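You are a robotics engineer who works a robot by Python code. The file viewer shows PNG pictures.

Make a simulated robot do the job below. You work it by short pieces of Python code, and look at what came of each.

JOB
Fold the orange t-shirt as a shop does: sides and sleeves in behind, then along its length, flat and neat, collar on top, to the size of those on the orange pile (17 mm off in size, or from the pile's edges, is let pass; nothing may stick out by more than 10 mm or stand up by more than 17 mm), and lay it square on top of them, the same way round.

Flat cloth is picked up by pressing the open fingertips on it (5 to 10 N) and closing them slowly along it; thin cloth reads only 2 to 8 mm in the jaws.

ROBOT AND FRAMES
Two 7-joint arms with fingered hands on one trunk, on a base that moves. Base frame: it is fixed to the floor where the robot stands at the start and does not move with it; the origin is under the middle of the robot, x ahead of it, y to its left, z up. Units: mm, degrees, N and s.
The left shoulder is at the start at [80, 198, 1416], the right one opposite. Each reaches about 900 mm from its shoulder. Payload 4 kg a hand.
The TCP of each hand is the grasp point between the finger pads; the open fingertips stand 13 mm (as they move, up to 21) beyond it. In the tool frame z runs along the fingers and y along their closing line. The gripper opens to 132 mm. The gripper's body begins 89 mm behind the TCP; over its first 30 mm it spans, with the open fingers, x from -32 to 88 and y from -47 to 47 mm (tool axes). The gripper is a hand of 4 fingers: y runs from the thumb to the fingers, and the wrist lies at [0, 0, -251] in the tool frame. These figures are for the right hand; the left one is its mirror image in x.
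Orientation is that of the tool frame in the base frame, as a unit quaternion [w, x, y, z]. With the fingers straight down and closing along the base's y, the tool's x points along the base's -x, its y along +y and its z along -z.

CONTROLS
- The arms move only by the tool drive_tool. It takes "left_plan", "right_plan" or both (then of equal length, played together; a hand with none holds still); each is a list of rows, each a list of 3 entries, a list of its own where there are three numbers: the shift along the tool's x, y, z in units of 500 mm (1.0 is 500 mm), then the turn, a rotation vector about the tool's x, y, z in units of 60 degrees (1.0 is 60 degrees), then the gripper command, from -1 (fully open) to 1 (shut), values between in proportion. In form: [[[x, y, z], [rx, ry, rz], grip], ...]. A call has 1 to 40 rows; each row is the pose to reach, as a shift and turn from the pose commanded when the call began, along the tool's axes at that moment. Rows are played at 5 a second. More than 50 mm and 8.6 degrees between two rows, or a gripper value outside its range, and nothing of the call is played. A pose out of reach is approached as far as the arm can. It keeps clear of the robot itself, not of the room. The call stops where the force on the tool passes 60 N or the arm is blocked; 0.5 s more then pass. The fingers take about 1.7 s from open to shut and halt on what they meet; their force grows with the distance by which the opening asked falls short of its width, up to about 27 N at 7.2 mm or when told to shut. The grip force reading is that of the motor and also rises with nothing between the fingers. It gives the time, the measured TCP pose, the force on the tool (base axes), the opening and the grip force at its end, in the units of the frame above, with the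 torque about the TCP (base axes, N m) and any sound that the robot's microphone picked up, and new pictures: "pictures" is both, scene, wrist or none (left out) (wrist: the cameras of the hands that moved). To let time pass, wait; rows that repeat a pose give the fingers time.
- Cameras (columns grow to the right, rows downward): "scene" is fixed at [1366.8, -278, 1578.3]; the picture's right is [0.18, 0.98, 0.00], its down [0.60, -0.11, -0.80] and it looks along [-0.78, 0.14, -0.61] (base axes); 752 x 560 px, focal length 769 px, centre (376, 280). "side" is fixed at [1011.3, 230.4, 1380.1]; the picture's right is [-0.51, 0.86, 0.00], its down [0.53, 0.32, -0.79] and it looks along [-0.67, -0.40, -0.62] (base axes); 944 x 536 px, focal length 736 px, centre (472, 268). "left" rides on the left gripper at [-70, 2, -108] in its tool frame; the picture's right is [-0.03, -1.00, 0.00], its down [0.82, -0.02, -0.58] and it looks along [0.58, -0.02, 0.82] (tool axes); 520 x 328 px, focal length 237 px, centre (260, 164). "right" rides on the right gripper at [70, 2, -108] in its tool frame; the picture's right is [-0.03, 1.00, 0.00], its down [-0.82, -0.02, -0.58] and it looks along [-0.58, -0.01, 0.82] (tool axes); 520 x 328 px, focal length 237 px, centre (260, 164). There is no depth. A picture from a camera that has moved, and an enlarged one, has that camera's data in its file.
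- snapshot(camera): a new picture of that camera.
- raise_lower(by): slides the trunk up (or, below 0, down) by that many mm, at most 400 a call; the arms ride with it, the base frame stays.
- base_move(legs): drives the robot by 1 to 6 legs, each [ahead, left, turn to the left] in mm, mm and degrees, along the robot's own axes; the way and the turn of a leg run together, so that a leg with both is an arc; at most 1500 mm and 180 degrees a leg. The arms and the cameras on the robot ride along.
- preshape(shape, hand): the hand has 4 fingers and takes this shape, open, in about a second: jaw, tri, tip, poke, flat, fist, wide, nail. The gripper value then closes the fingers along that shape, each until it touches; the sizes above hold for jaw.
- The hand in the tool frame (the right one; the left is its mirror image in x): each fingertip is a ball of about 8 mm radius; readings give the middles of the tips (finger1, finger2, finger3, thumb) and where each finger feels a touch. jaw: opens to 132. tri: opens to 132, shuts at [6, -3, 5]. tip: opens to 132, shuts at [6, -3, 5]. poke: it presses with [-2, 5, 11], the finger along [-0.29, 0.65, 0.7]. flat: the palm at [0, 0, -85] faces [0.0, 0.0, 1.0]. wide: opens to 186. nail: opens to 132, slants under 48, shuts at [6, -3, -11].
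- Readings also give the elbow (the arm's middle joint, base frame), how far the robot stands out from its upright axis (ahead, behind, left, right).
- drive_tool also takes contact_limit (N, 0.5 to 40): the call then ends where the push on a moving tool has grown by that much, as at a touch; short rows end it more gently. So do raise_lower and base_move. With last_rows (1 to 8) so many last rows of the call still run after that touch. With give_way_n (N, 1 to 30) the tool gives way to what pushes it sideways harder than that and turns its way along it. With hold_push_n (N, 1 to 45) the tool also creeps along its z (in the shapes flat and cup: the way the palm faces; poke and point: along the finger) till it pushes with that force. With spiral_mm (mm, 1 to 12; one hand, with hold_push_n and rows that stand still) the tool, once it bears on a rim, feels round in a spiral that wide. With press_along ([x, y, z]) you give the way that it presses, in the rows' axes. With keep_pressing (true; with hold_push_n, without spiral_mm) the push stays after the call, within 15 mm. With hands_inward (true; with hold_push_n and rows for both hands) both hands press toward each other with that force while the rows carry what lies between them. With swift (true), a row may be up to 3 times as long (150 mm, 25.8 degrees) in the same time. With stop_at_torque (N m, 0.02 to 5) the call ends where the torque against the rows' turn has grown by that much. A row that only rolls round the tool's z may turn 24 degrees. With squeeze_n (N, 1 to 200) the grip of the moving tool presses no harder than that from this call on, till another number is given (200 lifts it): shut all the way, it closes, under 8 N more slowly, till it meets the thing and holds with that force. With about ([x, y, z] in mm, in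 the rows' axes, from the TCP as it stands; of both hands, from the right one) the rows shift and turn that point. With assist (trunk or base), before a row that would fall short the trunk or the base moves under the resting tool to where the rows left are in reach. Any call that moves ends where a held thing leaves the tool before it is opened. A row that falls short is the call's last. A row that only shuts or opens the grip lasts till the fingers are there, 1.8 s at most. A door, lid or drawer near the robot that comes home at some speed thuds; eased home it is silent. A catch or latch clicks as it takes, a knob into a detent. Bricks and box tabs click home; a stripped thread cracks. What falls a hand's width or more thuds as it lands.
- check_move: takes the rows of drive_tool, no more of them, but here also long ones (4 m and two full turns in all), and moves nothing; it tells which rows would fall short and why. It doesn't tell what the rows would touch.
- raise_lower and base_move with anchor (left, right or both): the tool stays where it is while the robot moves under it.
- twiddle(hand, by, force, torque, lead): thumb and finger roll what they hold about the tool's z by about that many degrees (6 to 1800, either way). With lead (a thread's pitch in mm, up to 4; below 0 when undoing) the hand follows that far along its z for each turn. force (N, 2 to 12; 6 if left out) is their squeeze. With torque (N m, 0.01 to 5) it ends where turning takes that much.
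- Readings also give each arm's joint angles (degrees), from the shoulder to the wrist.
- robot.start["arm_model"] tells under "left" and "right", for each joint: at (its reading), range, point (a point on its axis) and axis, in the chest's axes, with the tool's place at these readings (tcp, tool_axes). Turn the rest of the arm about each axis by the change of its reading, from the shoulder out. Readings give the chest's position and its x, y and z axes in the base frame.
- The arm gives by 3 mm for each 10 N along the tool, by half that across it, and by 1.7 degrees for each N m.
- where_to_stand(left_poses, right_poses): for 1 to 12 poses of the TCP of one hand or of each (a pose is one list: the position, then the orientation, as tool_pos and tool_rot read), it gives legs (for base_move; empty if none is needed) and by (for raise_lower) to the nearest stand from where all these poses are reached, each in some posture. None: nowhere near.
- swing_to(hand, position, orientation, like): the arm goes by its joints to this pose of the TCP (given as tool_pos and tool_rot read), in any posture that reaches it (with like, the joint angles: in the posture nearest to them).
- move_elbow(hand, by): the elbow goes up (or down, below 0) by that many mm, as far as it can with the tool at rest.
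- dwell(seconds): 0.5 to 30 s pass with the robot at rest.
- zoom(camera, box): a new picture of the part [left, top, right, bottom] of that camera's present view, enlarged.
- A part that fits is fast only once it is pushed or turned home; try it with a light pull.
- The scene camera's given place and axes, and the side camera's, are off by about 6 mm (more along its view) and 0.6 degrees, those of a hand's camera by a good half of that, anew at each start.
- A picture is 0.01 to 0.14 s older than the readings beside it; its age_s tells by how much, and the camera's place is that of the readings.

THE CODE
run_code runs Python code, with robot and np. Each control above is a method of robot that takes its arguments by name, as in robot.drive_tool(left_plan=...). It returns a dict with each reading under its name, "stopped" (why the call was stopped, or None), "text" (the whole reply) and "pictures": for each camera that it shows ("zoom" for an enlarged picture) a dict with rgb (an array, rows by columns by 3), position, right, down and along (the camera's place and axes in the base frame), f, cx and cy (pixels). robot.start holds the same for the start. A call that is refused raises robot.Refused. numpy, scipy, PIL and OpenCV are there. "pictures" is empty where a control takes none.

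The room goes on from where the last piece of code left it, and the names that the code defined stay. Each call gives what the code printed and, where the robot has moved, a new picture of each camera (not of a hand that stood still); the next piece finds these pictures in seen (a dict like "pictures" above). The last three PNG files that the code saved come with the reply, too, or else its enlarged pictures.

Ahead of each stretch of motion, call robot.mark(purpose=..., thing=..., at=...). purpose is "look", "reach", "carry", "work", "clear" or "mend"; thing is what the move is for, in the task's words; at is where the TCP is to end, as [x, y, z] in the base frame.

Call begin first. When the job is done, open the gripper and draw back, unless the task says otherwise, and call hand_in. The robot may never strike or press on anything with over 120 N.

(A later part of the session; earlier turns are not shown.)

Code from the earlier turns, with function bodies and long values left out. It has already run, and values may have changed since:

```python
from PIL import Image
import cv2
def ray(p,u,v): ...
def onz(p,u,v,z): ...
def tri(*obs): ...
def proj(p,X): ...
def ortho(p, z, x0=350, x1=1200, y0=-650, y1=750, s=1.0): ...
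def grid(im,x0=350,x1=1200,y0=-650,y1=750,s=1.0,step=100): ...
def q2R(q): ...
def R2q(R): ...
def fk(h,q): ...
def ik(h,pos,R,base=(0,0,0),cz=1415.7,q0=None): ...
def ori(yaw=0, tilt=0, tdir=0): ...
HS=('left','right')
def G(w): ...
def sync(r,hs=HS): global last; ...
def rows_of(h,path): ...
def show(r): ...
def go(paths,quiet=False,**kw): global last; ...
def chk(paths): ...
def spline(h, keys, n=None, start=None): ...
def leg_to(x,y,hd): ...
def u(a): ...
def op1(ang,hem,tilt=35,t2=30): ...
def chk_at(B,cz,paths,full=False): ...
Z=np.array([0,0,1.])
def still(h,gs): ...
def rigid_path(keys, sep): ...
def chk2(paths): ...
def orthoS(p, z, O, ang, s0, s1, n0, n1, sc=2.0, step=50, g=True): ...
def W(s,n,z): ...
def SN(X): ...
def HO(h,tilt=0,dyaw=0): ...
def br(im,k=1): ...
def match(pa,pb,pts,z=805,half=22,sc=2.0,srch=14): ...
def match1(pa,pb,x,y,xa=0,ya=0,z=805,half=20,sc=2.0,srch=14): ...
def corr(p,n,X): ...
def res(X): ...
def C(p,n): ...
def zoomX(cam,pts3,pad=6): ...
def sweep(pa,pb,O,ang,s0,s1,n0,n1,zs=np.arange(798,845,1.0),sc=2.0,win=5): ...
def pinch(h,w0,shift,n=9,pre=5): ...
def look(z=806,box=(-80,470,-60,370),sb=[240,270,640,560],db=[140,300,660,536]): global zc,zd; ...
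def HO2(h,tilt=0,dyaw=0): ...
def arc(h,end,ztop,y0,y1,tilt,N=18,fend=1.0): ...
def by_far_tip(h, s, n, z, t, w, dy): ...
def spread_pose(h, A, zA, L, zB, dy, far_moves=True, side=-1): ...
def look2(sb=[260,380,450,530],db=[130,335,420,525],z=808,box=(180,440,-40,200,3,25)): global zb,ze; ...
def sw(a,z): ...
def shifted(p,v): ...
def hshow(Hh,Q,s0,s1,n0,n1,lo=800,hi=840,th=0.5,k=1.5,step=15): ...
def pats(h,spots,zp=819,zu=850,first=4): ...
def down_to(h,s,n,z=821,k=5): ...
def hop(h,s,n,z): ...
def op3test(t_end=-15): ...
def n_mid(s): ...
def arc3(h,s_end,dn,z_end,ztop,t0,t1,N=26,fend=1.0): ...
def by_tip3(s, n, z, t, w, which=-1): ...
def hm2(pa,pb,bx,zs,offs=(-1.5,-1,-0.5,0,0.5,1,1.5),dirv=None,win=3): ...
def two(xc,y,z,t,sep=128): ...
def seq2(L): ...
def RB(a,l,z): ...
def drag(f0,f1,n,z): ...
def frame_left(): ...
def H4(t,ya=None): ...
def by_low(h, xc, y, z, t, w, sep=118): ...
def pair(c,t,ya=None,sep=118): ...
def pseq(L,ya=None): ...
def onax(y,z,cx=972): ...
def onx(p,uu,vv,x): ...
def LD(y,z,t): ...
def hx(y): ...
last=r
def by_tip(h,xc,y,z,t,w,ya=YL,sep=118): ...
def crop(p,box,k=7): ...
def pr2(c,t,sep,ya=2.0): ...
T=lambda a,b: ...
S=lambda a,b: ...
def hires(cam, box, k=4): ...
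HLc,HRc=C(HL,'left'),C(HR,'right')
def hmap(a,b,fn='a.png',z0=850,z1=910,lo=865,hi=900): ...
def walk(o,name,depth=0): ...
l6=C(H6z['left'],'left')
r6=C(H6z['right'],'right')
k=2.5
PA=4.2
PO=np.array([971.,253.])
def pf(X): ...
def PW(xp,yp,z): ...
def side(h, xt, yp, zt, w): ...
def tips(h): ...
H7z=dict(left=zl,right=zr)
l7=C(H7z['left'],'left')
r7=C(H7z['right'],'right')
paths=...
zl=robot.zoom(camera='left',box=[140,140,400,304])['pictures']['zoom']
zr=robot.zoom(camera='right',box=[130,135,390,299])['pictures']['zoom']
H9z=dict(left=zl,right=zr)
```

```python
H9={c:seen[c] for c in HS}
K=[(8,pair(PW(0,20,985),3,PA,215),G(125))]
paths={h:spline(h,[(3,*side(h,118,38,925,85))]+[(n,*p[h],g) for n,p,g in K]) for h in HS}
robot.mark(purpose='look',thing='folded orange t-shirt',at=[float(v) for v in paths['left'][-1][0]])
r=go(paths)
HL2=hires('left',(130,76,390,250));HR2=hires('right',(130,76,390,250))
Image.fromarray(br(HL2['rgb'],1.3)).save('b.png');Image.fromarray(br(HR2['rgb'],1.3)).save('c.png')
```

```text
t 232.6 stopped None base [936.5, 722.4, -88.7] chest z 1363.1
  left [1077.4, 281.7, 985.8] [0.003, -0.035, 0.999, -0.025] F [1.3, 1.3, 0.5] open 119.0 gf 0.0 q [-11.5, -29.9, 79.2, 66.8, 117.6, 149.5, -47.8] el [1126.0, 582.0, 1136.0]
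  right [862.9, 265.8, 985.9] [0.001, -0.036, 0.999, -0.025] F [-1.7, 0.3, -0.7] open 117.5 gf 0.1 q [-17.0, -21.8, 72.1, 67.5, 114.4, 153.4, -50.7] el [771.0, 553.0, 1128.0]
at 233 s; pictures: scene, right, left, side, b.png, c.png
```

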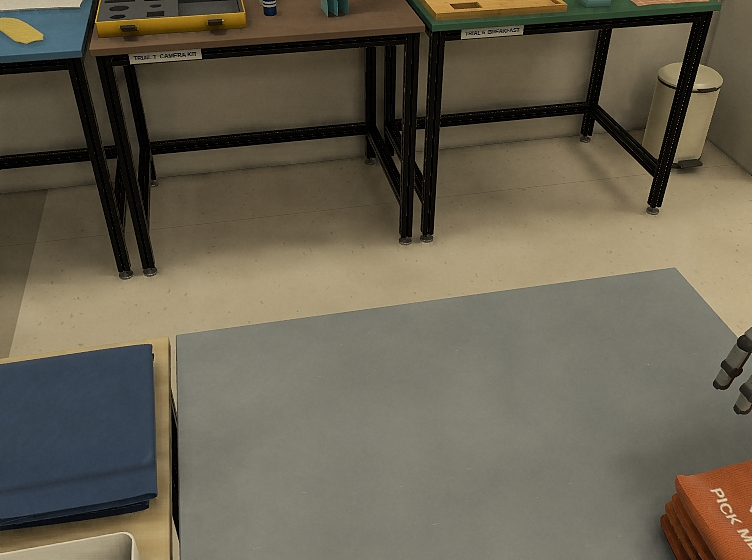

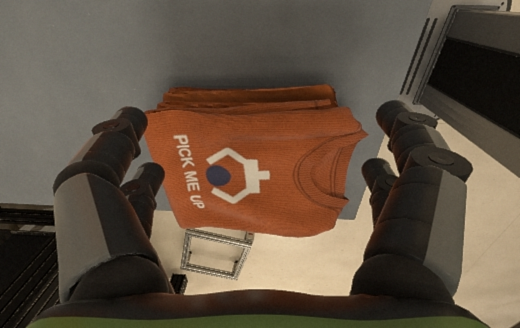

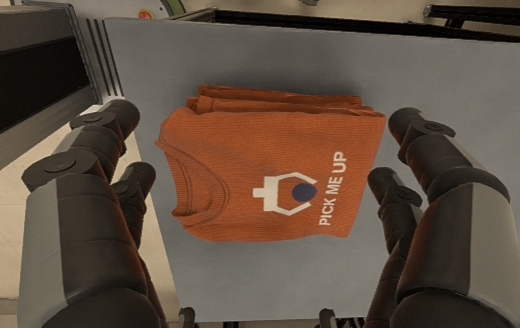

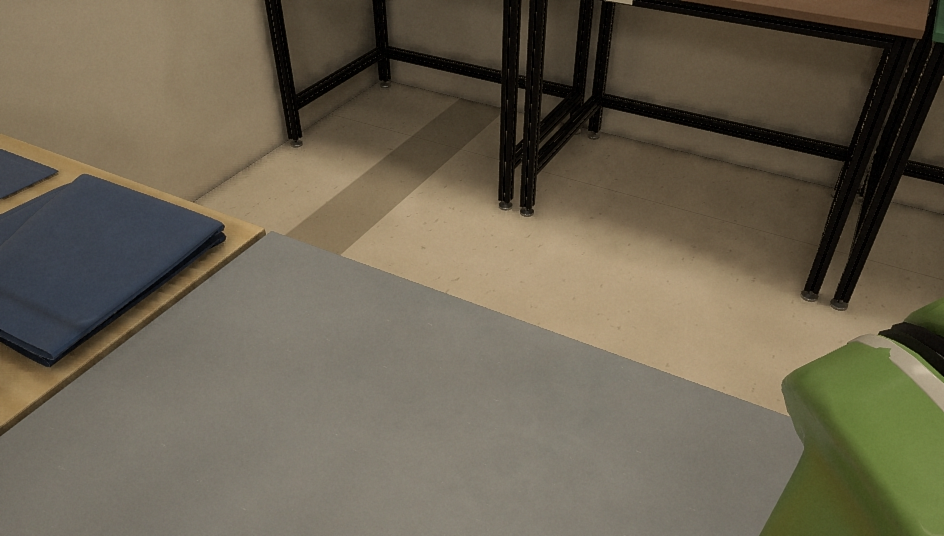

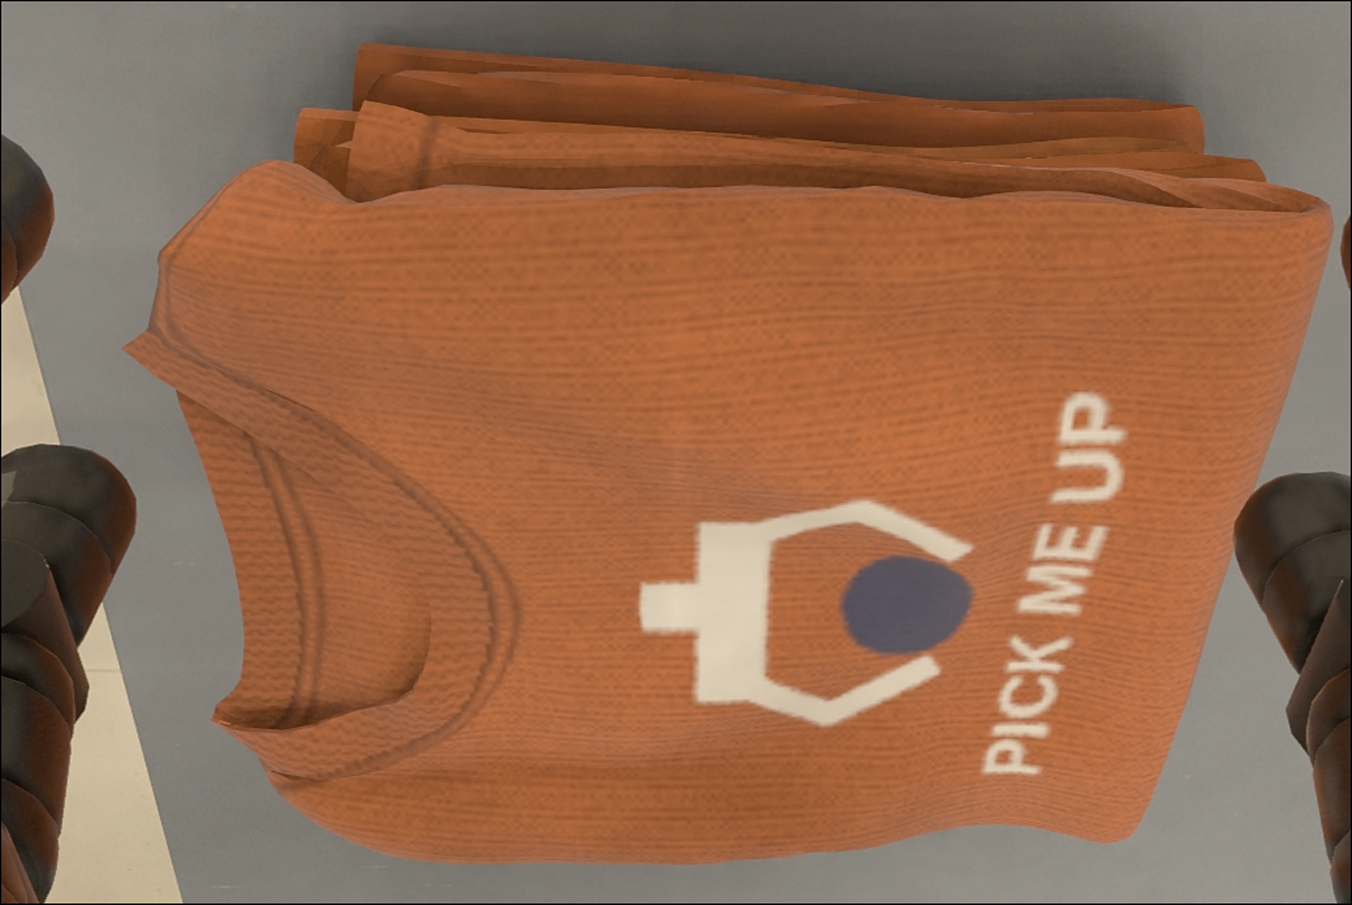

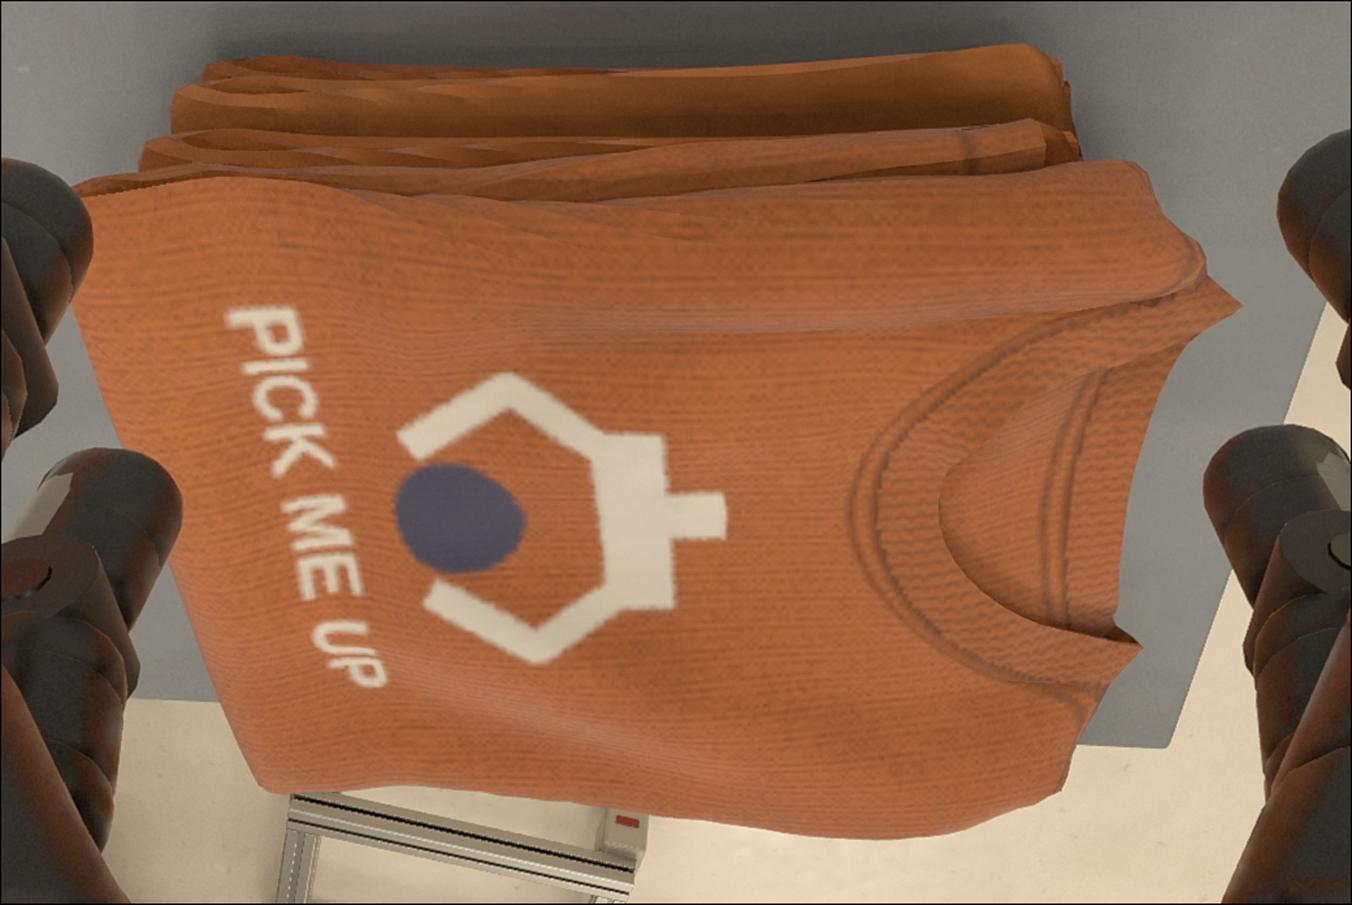

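```python
l9=C(H9z['left'],'left');r9=C(H9z['right'],'right');lA=C(HL2,'left');rA=C(HR2,'right')
def TT(*o):
    X,e=tri(*[(p,a/s,b/s) for p,a,b,s in o]);return pf(X)+[float(X[2])],e
print('far hem corner',TT((l9,407,204,2.5),(lA,365,102,1.3)),'stitch',TT((l9,497,231,2.5),(lA,438,119,1.3)))
print('near hem corner',TT((r9,903,234,2.5),(rA,1033,120,1.3)),'stitch',TT((r9,815,250,2.5),(rA,964,128,1.3)))
print('far sh',TT((l9,295,290,2.5),(lA,272,161,1.3)))
print('pile far hem',TT((l9,398,28,2.5),(lA,362,44,1.3)))
print('tips',TT((lA,123,349,1.3),(rA,1143,648,1.3)),TT((lA,212,719,1.3),(rA,1243,306,1.3)))
print('logo',TT((lA,641,585,1.3),(rA,726,538,1.3)),TT((lA,866,501,1.3),(rA,539,664,1.3)))
for z in (868,):
    print('hem far',z,[pf(onz(lA,a/1.3,b/1.3,z)) for a,b in ((365,102),(470,133),(600,133),(750,145),(900,158),(1100,170))])
    print('hem near',z,[pf(onz(rA,a/1.3,b/1.3,z)) for a,b in ((1033,120),(900,135),(750,142),(600,155),(450,172),(300,168))])
for z in (880,):
    print('top far',z,[pf(onz(lA,a/1.3,b/1.3,z)) for a,b in ((272,161),(360,203),(450,186),(650,190),(870,186),(1060,192))])
    print('top near',z,[pf(onz(rA,a/1.3,b/1.3,z)) for a,b in ((1120,160),(1000,175),(850,180),(650,198),(450,195),(250,178))])
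# semi-global height map
def hmap2(a,b,fn='a.png',z0=858,z1=912,lo=870,hi=905):
    sc=2.0;zs=np.arange(z0,z1,0.5)
    xs=np.arange(-100,100,1/sc);ys=np.arange(135,-120,-1/sc);Xg,Yg=np.meshgrid(xs,ys)
    B=np.array([*PO,0.])+Xg[...,None]*u(PA)+Yg[...,None]*u(PA+90)
    gs=[np.log(p['rgb'][...,:2].astype(np.float32).sum(2)+10) for p in (a,b)]
    cost=[]
    for z in zs:
        I=[]
        for p,g in zip((a,b),gs):
            uv=proj(p,B+Z*z).astype(np.float32);im=cv2.remap(g,uv[...,0],uv[...,1],cv2.INTER_LINEAR,borderMode=cv2.BORDER_REPLICATE)
            im=cv2.GaussianBlur(im,(0,0),0.45*sc,sigmaY=1.0*sc)-cv2.GaussianBlur(im,(0,0),2.0*sc);im=im/np.sqrt(cv2.GaussianBlur(im*im,(0,0),2*sc)+1e-6);I.append(im)
        cost.append(-cv2.GaussianBlur(I[0]*I[1],(0,0),2.0*sc,sigmaY=5*sc)[::4,::2])
    cost=np.stack(cost,-1);n=len(zs);D=np.abs(np.arange(n)[:,None]-np.arange(n)[None])*0.5
    tot=np.zeros_like(cost)
    for ax,pen in ((1,0.10*D+0.10*D**2),(0,0.15*D+0.25*D**2)):
        for fl in (False,True):
            c=np.moveaxis(cost,ax,0);c=c[::-1] if fl else c
            L=np.zeros_like(c);L[0]=c[0]
            for i in range(1,len(c)):
                m=(L[i-1][:,:,None]+np.minimum(pen,4)[None]).min(1);L[i]=c[i]+m-m.min(1,keepdims=True)
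            tot+=np.moveaxis(L[::-1] if fl else L,0,ax)
    Hh=zs[tot.argmin(-1)];Hh=cv2.resize(Hh,(800,1020),interpolation=cv2.INTER_NEAREST)
    col=cv2.applyColorMap(np.clip((Hh-lo)/(hi-lo)*255,0,255).astype(np.uint8),cv2.COLORMAP_JET)[...,::-1].copy()
    for y in range(-105,130,15):
        for x in range(-90,100,10): cv2.putText(col,'%d'%(Hh[int((135-y)*4),int((x+100)*4)]-800),(int((x+100)*4)-9,int((135-y)*4)+4),0,0.42,(0,0,0),1)
        cv2.putText(col,str(y),(0,int((135-y)*4)+4),0,0.4,(255,255,255),1)
    for x in range(-80,100,20): cv2.putText(col,str(x),(int((x+100)*4)-12,10),0,0.4,(255,255,255),1)
    Image.fromarray(col).save(fn);return Hh
hmap2(HLc,HRc,'a.png');hmap2(lA,rA,'b.png');
```

```text
far hem corner ([99.3, 72.4, 865.8], [0.1, 0.1]) stitch ([97.4, 59.1, 869.1], [0.0, 0.0])
near hem corner ([-94.5, 80.8, 868.5], [0.0, 0.0]) stitch ([-94.2, 67.4, 871.4], [0.2, 0.2])
far sh ([92.2, 87.6, 876.6], [0.6, 0.6])
pile far hem ([91.3, 83.4, 803.3], [0.5, 0.5])
tips ([46.3, 128.9, 863.9], [0.3, 0.3]) ([-56.2, 128.1, 870.6], [0.0, 0.0])
logo ([-3.3, 22.2, 883.0], [0.6, 0.6]) ([27.5, -22.2, 893.4], [1.3, 1.3])
hem far 868 [[100.1, 72.2], [94.4, 53.6], [94.5, 29.6], [92.3, 1.5], [89.9, -27.4], [87.7, -66.9]]
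hem near 868 [[-94.4, 81.0], [-91.6, 56.1], [-90.3, 27.3], [-87.7, -2.2], [-84.3, -32.6], [-85.2, -63.0]]
top far 880 [[93.5, 87.3], [85.7, 72.9], [89.0, 56.6], [88.3, 20.6], [89.3, -19.6], [88.2, -55.2]]
top near 880 [[-91.2, 94.9], [-88.4, 73.7], [-87.4, 46.1], [-83.9, 8.5], [-84.5, -30.0], [-88.1, -68.5]]
at 233 s; pictures: a.png, b.png
```

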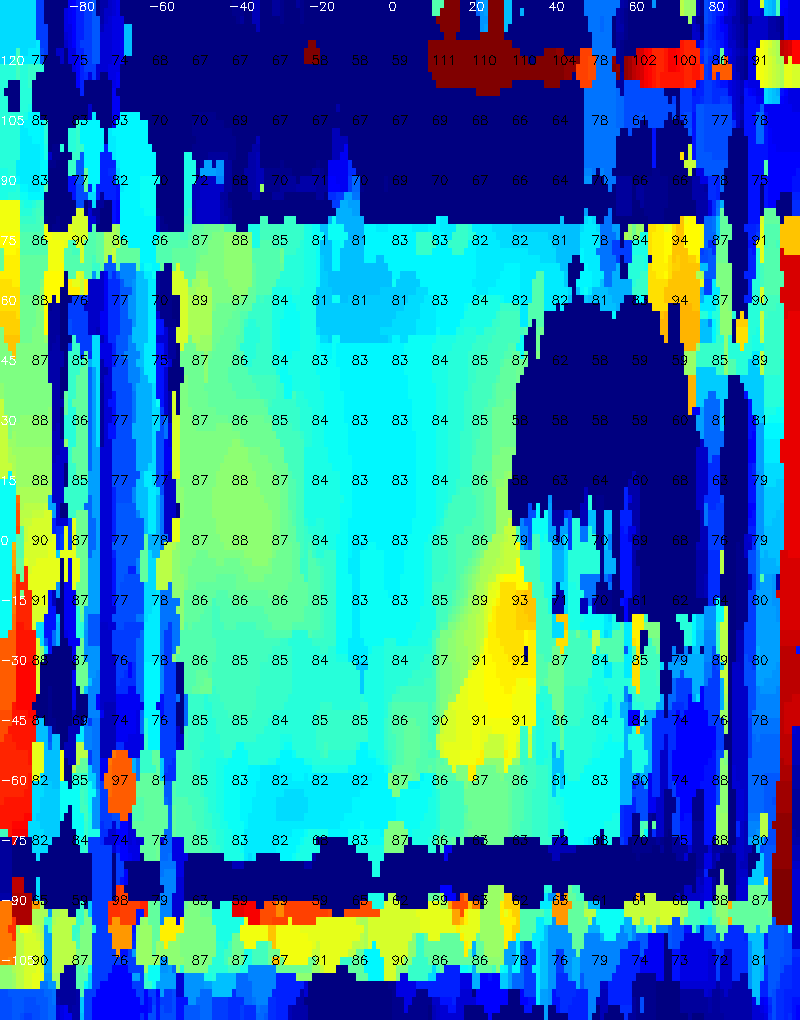

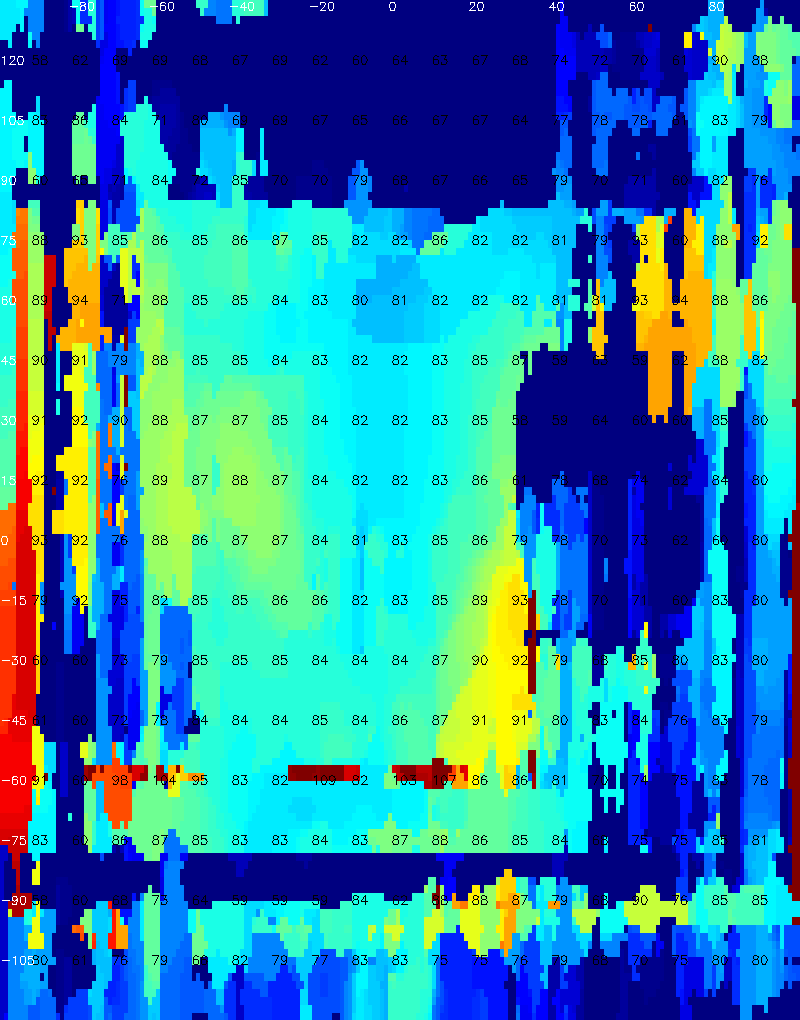

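```python
import matplotlib
matplotlib.use('Agg')
import matplotlib.pyplot as plt
def sect(p,pts,s,yp):
    # lines (in the section yp) of the cone through an outline
    o=np.array(p['position']);P=np.array([pf(o)+[o[2]]])[0]
    D=[]
    for a,b in pts:
        X=onz(p,a/s,b/s,890);D.append(pf(X)+[890])
    D=np.array(D);i=np.argsort(D[:,1]);D=D[i]
    out=[]
    for z in (870,915):
        Q=P+(D-P)*((z-P[2])/(890-P[2]));out.append((np.interp(yp,Q[:,1],Q[:,0],left=np.nan,right=np.nan),z))
    return np.array(out)
outl={'near<-L':(lA,[(285,800),(350,845),(430,860),(560,862),(700,863),(820,850),(900,835),(1000,824),(1060,832),(1115,842)],1.3),
 'near<-Rlow':(r9,[(1090,430),(1000,450),(900,462),(800,474),(700,485),(600,492),(480,497),(350,500)],2.5),
 'far<-R':(rA,[(275,793),(400,786),(550,800),(700,820),(800,835),(880,840),(950,832),(1010,805),(1060,790)],1.3),
 'far<-Llow':(l9,[(180,480),(300,528),(500,570),(700,620),(850,660),(1000,685),(1120,705)],2.5)}
for yp in (-40,-20,0,20,40,60,80):
    res=[]
    for a,b in (('near<-L','near<-Rlow'),('far<-R','far<-Llow')):
        A=sect(*outl[a],yp);B=sect(*outl[b],yp)
        t=(A[0,0]-B[0,0])/((A[0,0]-B[0,0])-(A[1,0]-B[1,0]));res.append(np.round(A[0]+t*(A[1]-A[0]),1).tolist())
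    print(yp,res)
o6=(l6,[(290,718),(350,762),(420,775),(600,768),(760,757),(900,728),(1030,745)],2.5);o6r=(r6,[(330,740),(430,730),(600,742),(750,756),(880,764),(960,748),(1025,712)],2.5)
for yp in (0,20,40,60,80): print(yp,'near sil x at 890 before/after',np.round([sect(*o6,yp)[:,0]@[25/45,20/45],sect(*outl['near<-L'],yp)[:,0]@[25/45,20/45]],1),'far',np.round([sect(*o6r,yp)[:,0]@[25/45,20/45],sect(*outl['far<-R'],yp)[:,0]@[25/45,20/45]],1))
```

```text
Traceback (most recent call last):
  File "code115", line 1, in <module>
    import matplotlib
ModuleNotFoundError: No module named 'matplotlib'
at 233 s; pictures: none, as the robot has not moved
```

```python
def sect(p,pts,s,yp):
    # line (in the section yp) of the cone through an outline
    o=np.array(p['position']);P=np.array(pf(o)+[o[2]])
    D=np.array([pf(onz(p,a/s,b/s,890))+[890] for a,b in pts]);D=D[np.argsort(D[:,1])]
    out=[]
    for z in (870,915):
        Q=P+(D-P)*((z-P[2])/(890-P[2]));out.append((np.interp(yp,Q[:,1],Q[:,0],left=np.nan,right=np.nan),z))
    return np.array(out)
outl={'near<-L':(lA,[(285,800),(350,845),(430,860),(560,862),(700,863),(820,850),(900,835),(1000,824),(1060,832),(1115,842)],1.3),
 'near<-Rlow':(r9,[(1090,430),(1000,450),(900,462),(800,474),(700,485),(600,492),(480,497),(350,500)],2.5),
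 'far<-R':(rA,[(275,793),(400,786),(550,800),(700,820),(800,835),(880,840),(950,832),(1010,805),(1060,790)],1.3),
 'far<-Llow':(l9,[(180,480),(300,528),(500,570),(700,620),(850,660),(1000,685),(1120,705)],2.5)}
for yp in (-40,-20,0,20,40,60,80):
    res=[]
    for a,b in (('near<-L','near<-Rlow'),('far<-R','far<-Llow')):
        A=sect(*outl[a],yp);B=sect(*outl[b],yp)
        t=(A[0,0]-B[0,0])/((A[0,0]-B[0,0])-(A[1,0]-B[1,0]));res.append(np.round(A[0]+t*(A[1]-A[0]),1).tolist())
    print(yp,res)
o6=(l6,[(290,718),(350,762),(420,775),(600,768),(760,757),(900,728),(1030,745)],2.5);o6r=(r6,[(330,740),(430,730),(600,742),(750,756),(880,764),(960,748),(1025,712)],2.5)
for yp in (0,20,40,60,80): print(yp,'near sil x at 890 before/after',np.round([sect(*o6,yp)[:,0]@[25/45,20/45],sect(*outl['near<-L'],yp)[:,0]@[25/45,20/45]],1),'far',np.round([sect(*o6r,yp)[:,0]@[25/45,20/45],sect(*outl['far<-R'],yp)[:,0]@[25/45,20/45]],1))
```

```text
-40 [[nan, nan], [nan, nan]]
-20 [[nan, nan], [52.9, 911.9]]
0 [[nan, nan], [57.0, 911.1]]
20 [[-76.2, 901.7], [61.9, 909.9]]
40 [[-76.2, 900.8], [67.8, 908.3]]
60 [[-76.8, 899.4], [71.8, 905.9]]
80 [[-76.9, 896.9], [71.7, 901.3]]
0 near sil x at 890 before/after [-88.9 -91.7] far [82.3 84. ]
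20 near sil x at 890 before/after [-89.6 -91.7] far [85.1 87.4]
40 near sil x at 890 before/after [-89.3 -90.6] far [87.3 91.1]
60 near sil x at 890 before/after [-89.  -89.3] far [89.1 92.4]
80 near sil x at 890 before/after [-85.2 -86.6] far [85.2 87.5]
at 233 s; pictures: none, as the robot has not moved
```

```python
def ud(h,yp,z,t,w,sep=112):
    c=PW(0,yp,z);return by_tip(h,c[0],c[1],z,t,w,ya=PA,sep=sep)
def wfor(yp,t,ystop=-120.5): return (yp-ystop)/np.cos(np.radians(t))-16
for cz in (1363,1320,1290):
    chk_at(last['robot x, y, heading'],cz,{h:[ud(h,-30,935,-18,90),ud(h,-42,905,-26,80),ud(h,-42,886,-27,72),ud(h,-58,886,-28,54)] for h in HS})
print(wfor(-42,27),wfor(-58,28))
```

```text
[936.5, 722.4, -88.7] 1363 {'left hand would fall short': 'row 4 (row 4: the arm is stretched; short by 10.0 mm and 1.0 degrees; the last pose is in reach with the trunk moved by -50.0 mm; with assist the robot looks for a place from which the rows are in reach)', 'right hand would fall short': 'row 2, 3, 4 (row 2: the arm is stretched; short by 9.0 mm and 2.0 degrees; the last pose is in reach with the trunk moved by -100.0 mm; with assist the robot looks for a place from which the rows are in reach)'}
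[936.5, 722.4, -88.7] 1320 {'right hand would fall short': 'row 3, 4 (row 3: the arm is stretched; short by 7.0 mm and 1.0 degrees; the last pose is in reach with the trunk moved by -50.0 mm; with assist the robot looks for a place from which the rows are in reach)'}
[936.5, 722.4, -88.7] 1290 {'right hand would fall short': 'row 4 (row 4: the arm is stretched; short by 4.0 mm and 0.0 degrees; the last pose is in reach with the trunk moved by -50.0 mm; with assist the robot looks for a place from which the rows are in reach)'}
72.10260965429732 54.785628168064946
at 233 s; pictures: scene, side
```

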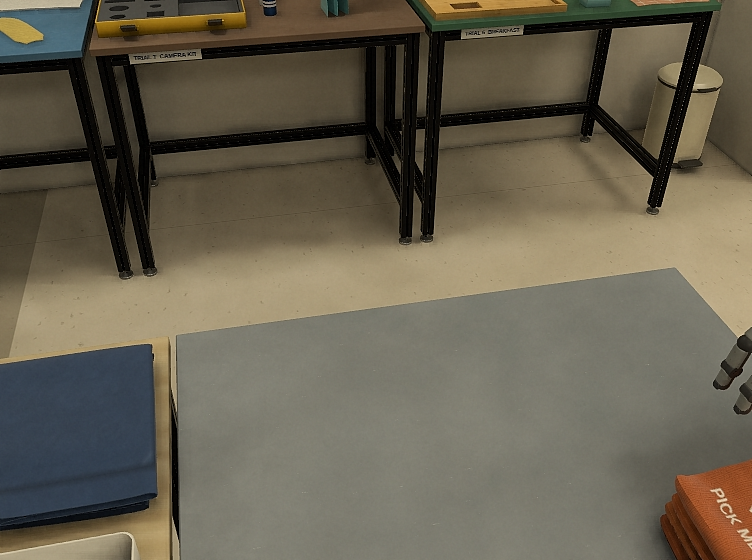

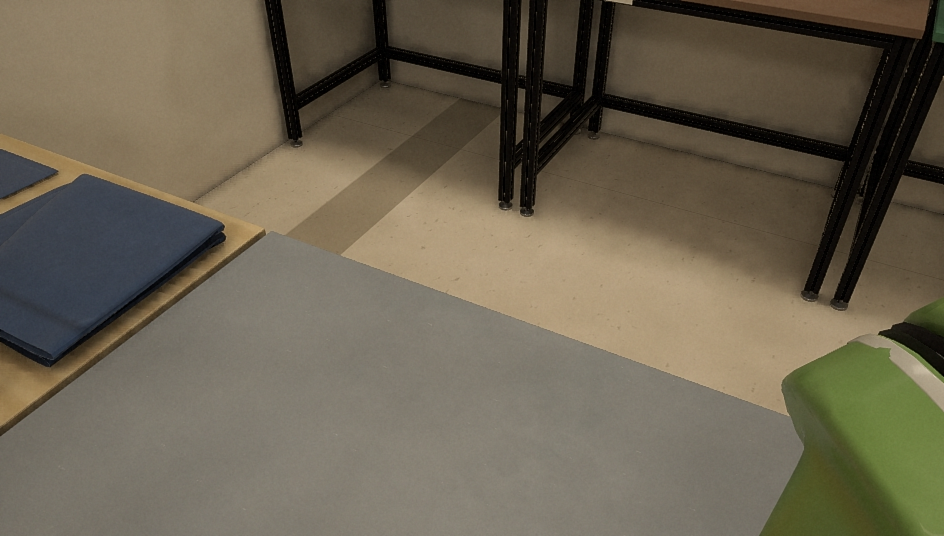

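```python
r=chk_at(last['robot x, y, heading'],1318,{h:[ud(h,-22,925,-15,100),ud(h,-28,902,-21,92),ud(h,-28,886,-22,wfor(-28,22)),ud(h,-46,885,-24,wfor(-46,24))] for h in HS})
if not any('short' in k for k in r):
    robot.mark(purpose='mend',thing='upper half of the orange t-shirt',at=[float(v) for v in ud('left',-28,889,-22,84)[0]])
    r=robot.raise_lower(by=1318-last['chest position'][2]);sync(r)
    paths={h:spline(h,[(6,*ud(h,-24,922,-17,100,125)),(9,*ud(h,-28,900,-22,92)),(12,*ud(h,-28,889,-22,88))]) for h in HS}
    r=go(paths)
    for h in HS: print(h,tips(h))
```

```text
[936.5, 722.4, -88.7] 1318 ok
t 237.0 stopped None base [936.5, 722.3, -88.7] chest z 1320.7
  left [1032.4, 178.8, 874.1] [-0.01, -0.035, 0.981, 0.19] F [0.3, 0.9, 1.1] open 86.9 gf 0.0 q [-11.4, 33.7, 33.7, 21.9, 129.9, 142.6, -40.9] el [1093.0, 390.0, 1149.9]
  right [921.6, 169.9, 873.2] [-0.008, -0.037, 0.981, 0.191] F [-1.5, 0.8, 0.5] open 88.2 gf 0.0 q [-17.0, 44.7, 18.8, 24.0, 131.9, 139.3, -38.5] el [833.0, 368.0, 1158.0]
left [[73.9, -28.0, 889.1], [37.8, -28.3, 888.4], [38.2, -124.3, 850.3], [73.4, -124.9, 850.8]]
right [[-73.0, -28.7, 887.3], [-37.3, -29.2, 887.8], [-37.7, -125.8, 848.6], [-72.8, -125.4, 849.5]]
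at 237 s; pictures: scene, right, left, side
```

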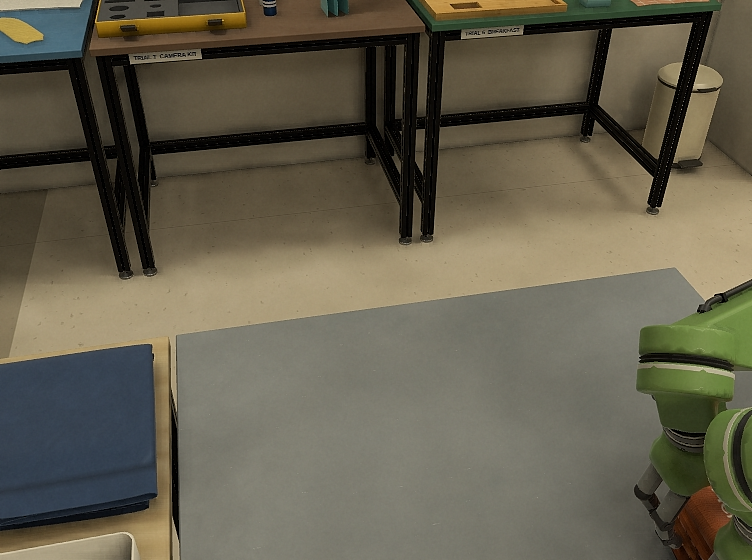

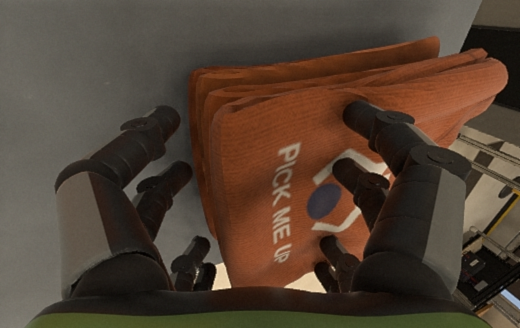

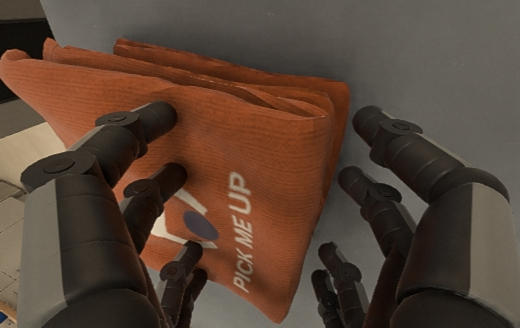

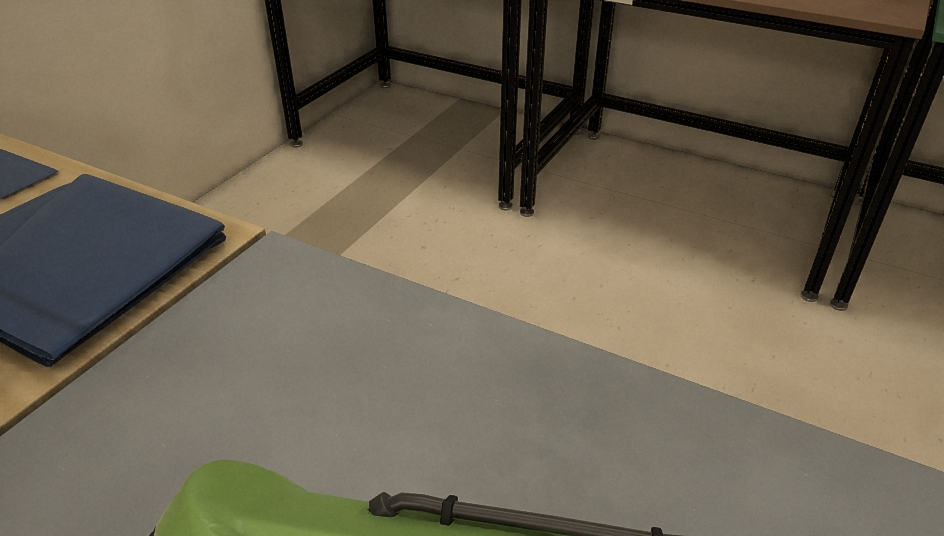

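```python
U0={c:seen[c] for c in HS}
U0z=dict(left=robot.zoom(camera='left',box=[0,20,380,260])['pictures']['zoom'],right=robot.zoom(camera='right',box=[140,20,520,260])['pictures']['zoom'])
paths={h:[ud(h,yp,z,t,wfor(yp,t,ys)) for yp,z,t,ys in ((-28,887.5,-22,-122.5),(-28,886,-22,-120.5),(-29.5,885.5,-22.2,-120.3),(-32,885.5,-22.5,-120.3),(-34.5,885.5,-22.8,-120.3),(-37,885.5,-23,-120.3))] for h in HS}
robot.mark(purpose='mend',thing='upper half of the orange t-shirt',at=[float(v) for v in paths['left'][-1][0]])
r=go(paths)
for h in HS: print(h,tips(h))
U1z=dict(left=robot.zoom(camera='left',box=[0,20,380,260])['pictures']['zoom'],right=robot.zoom(camera='right',box=[140,20,520,260])['pictures']['zoom'])
def cmp_(A,B,z,fn,x0=850,x1=1100,y0=120,y1=400,s=3):
    rows=[]
    for h,(a,b) in (('left',(1020,1090)),('right',(850,920))):
        for S in (A,B): rows.append(np.array(grid(br(ortho(C(S[h],h),z,a,b,y0,y1,4)),a,b,y0,y1,4,20)))
    Image.fromarray(np.vstack(rows)).save(fn)
cmp_(U0z,U1z,868,'a.png')
```

```text
t 238.6 stopped None base [936.5, 722.4, -88.7] chest z 1320.7
  left [1032.0, 175.7, 871.9] [-0.01, -0.035, 0.98, 0.197] F [0.8, 0.6, 0.1] open 75.2 gf 0.1 q [-11.3, 37.4, 29.5, 20.8, 131.1, 141.3, -40.1] el [1092.0, 381.0, 1154.0]
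  right [922.1, 167.2, 872.5] [-0.008, -0.037, 0.98, 0.197] F [-2.4, 0.7, -0.1] open 74.2 gf 0.0 q [-16.8, 48.6, 14.4, 22.7, 133.5, 137.3, -37.3] el [835.0, 361.0, 1166.0]
left [[73.6, -37.6, 885.2], [36.8, -37.6, 885.2], [36.9, -121.8, 849.4], [72.7, -121.6, 849.0]]
right [[-72.9, -38.8, 884.9], [-37.0, -38.8, 884.7], [-37.0, -121.7, 850.6], [-73.2, -121.4, 850.3]]
at 239 s; pictures: scene, right, left, side, a.png
```

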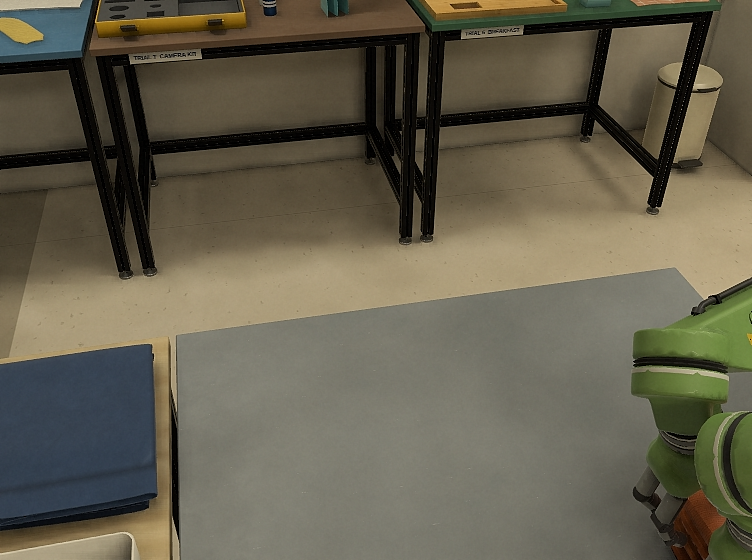

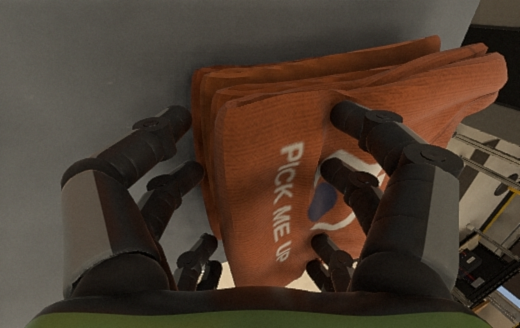

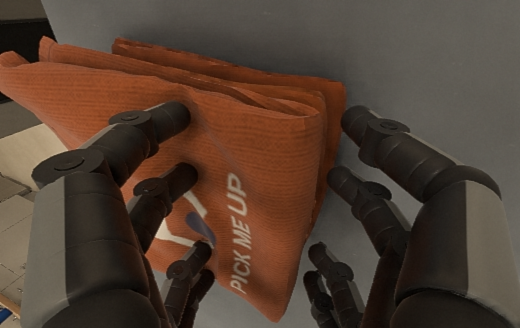

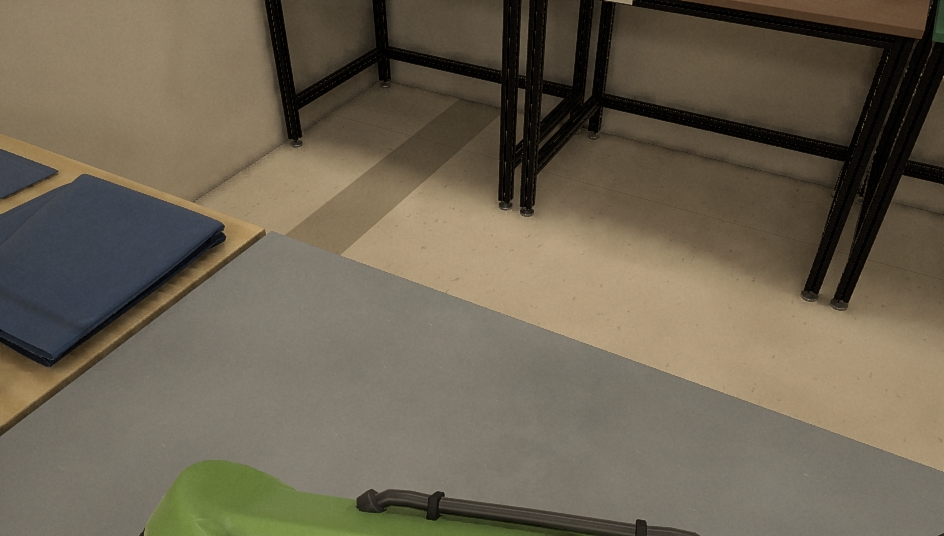

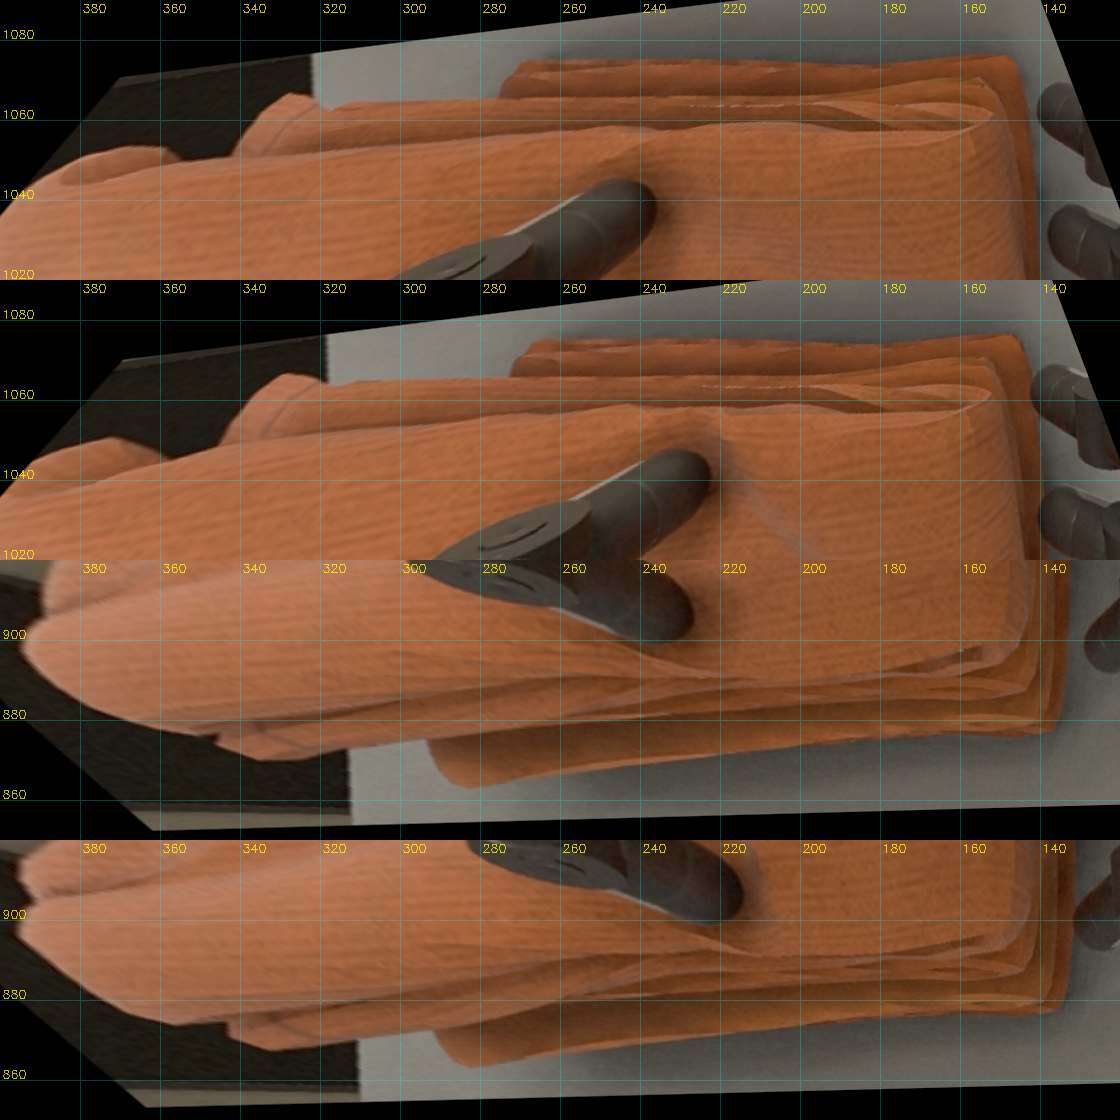

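```python
def cmp2(A,B,z,fn,box=(890,1060,130,270),s=4):
    cols=[]
    for S in (A,B): cols.append(np.vstack([np.array(grid(br(ortho(C(S[h],h),z,*box,s)),*box,s,20)) for h in HS]))
    Image.fromarray(np.hstack(cols)).save(fn)
U1={c:seen[c] for c in HS}
cmp2(U0,U1,884,'a.png')
```

```text
at 239 s; pictures: a.png
```

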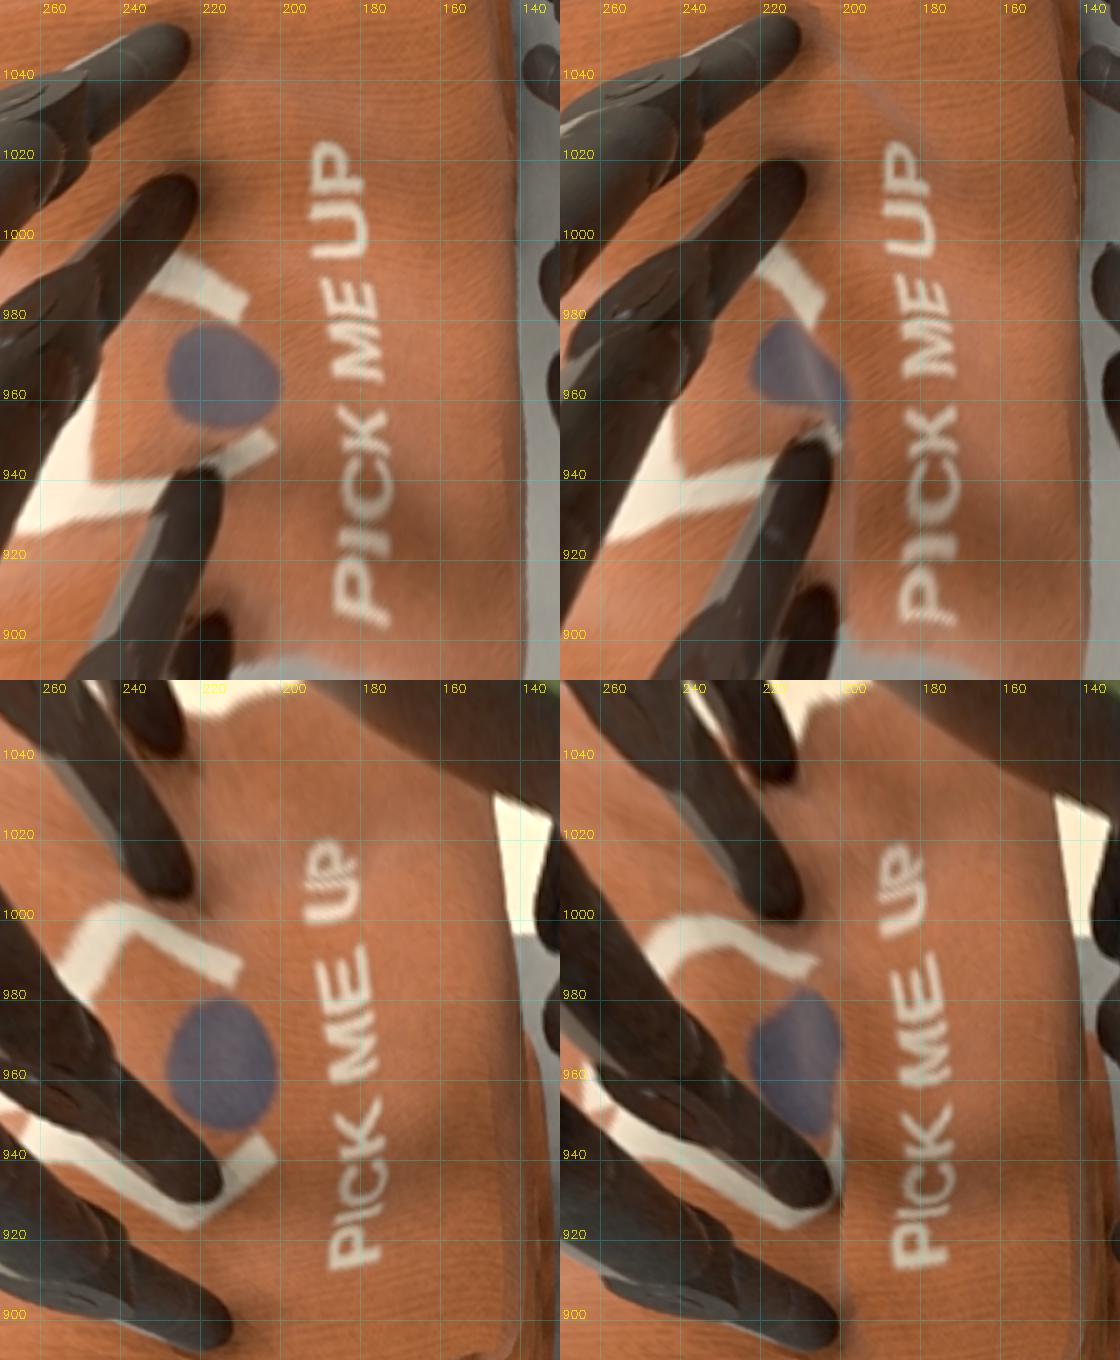

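```python
K=[(1,-39,888,-22.5,78),(3,-50,892,-19,74),(6,-74,892,-13,60),(8,-88,890,-10,52),(10,-91,884.5,-9,50),(11,-92.5,884,-9,50),(15,-102,884,-8,50)]
paths={h:spline(h,[(n,*ud(h,yp,z,t,w)) for n,yp,z,t,w in K]) for h in HS}
if chk2(paths):
    robot.mark(purpose='mend',thing='fold of the orange t-shirt',at=[float(v) for v in paths['left'][-1][0]])
    r=go(paths)
    for h in HS: print(h,tips(h))
    U2={c:robot.snapshot(camera=c)['pictures'][c] for c in HS}
    cmp2(U0,U2,884,'a.png',box=(890,1060,120,270))
```

```text
ok
t 242.1 stopped None base [936.5, 722.4, -88.7] chest z 1320.7
  left [1036.5, 121.7, 884.5] [-0.006, -0.035, 0.997, 0.07] F [0.0, 2.8, 1.7] open 49.3 gf 0.0 q [-11.4, 33.1, 30.6, 32.7, 134.8, 130.8, -33.1] el [1093.0, 394.0, 1138.0]
  right [926.5, 112.8, 884.1] [-0.003, -0.037, 0.997, 0.07] F [-3.2, -1.1, 0.8] open 49.7 gf 0.0 q [-17.0, 43.2, 17.5, 33.7, 136.4, 127.7, -31.0] el [831.0, 373.0, 1148.0]
left [[73.4, -102.9, 884.8], [38.5, -102.4, 884.5], [37.7, -167.9, 874.7], [72.9, -167.5, 873.5]]
right [[-73.1, -103.0, 883.4], [-36.9, -102.9, 883.9], [-36.7, -168.0, 873.8], [-72.3, -168.5, 874.4]]
at 242 s; pictures: scene, right, left, side, a.png
```

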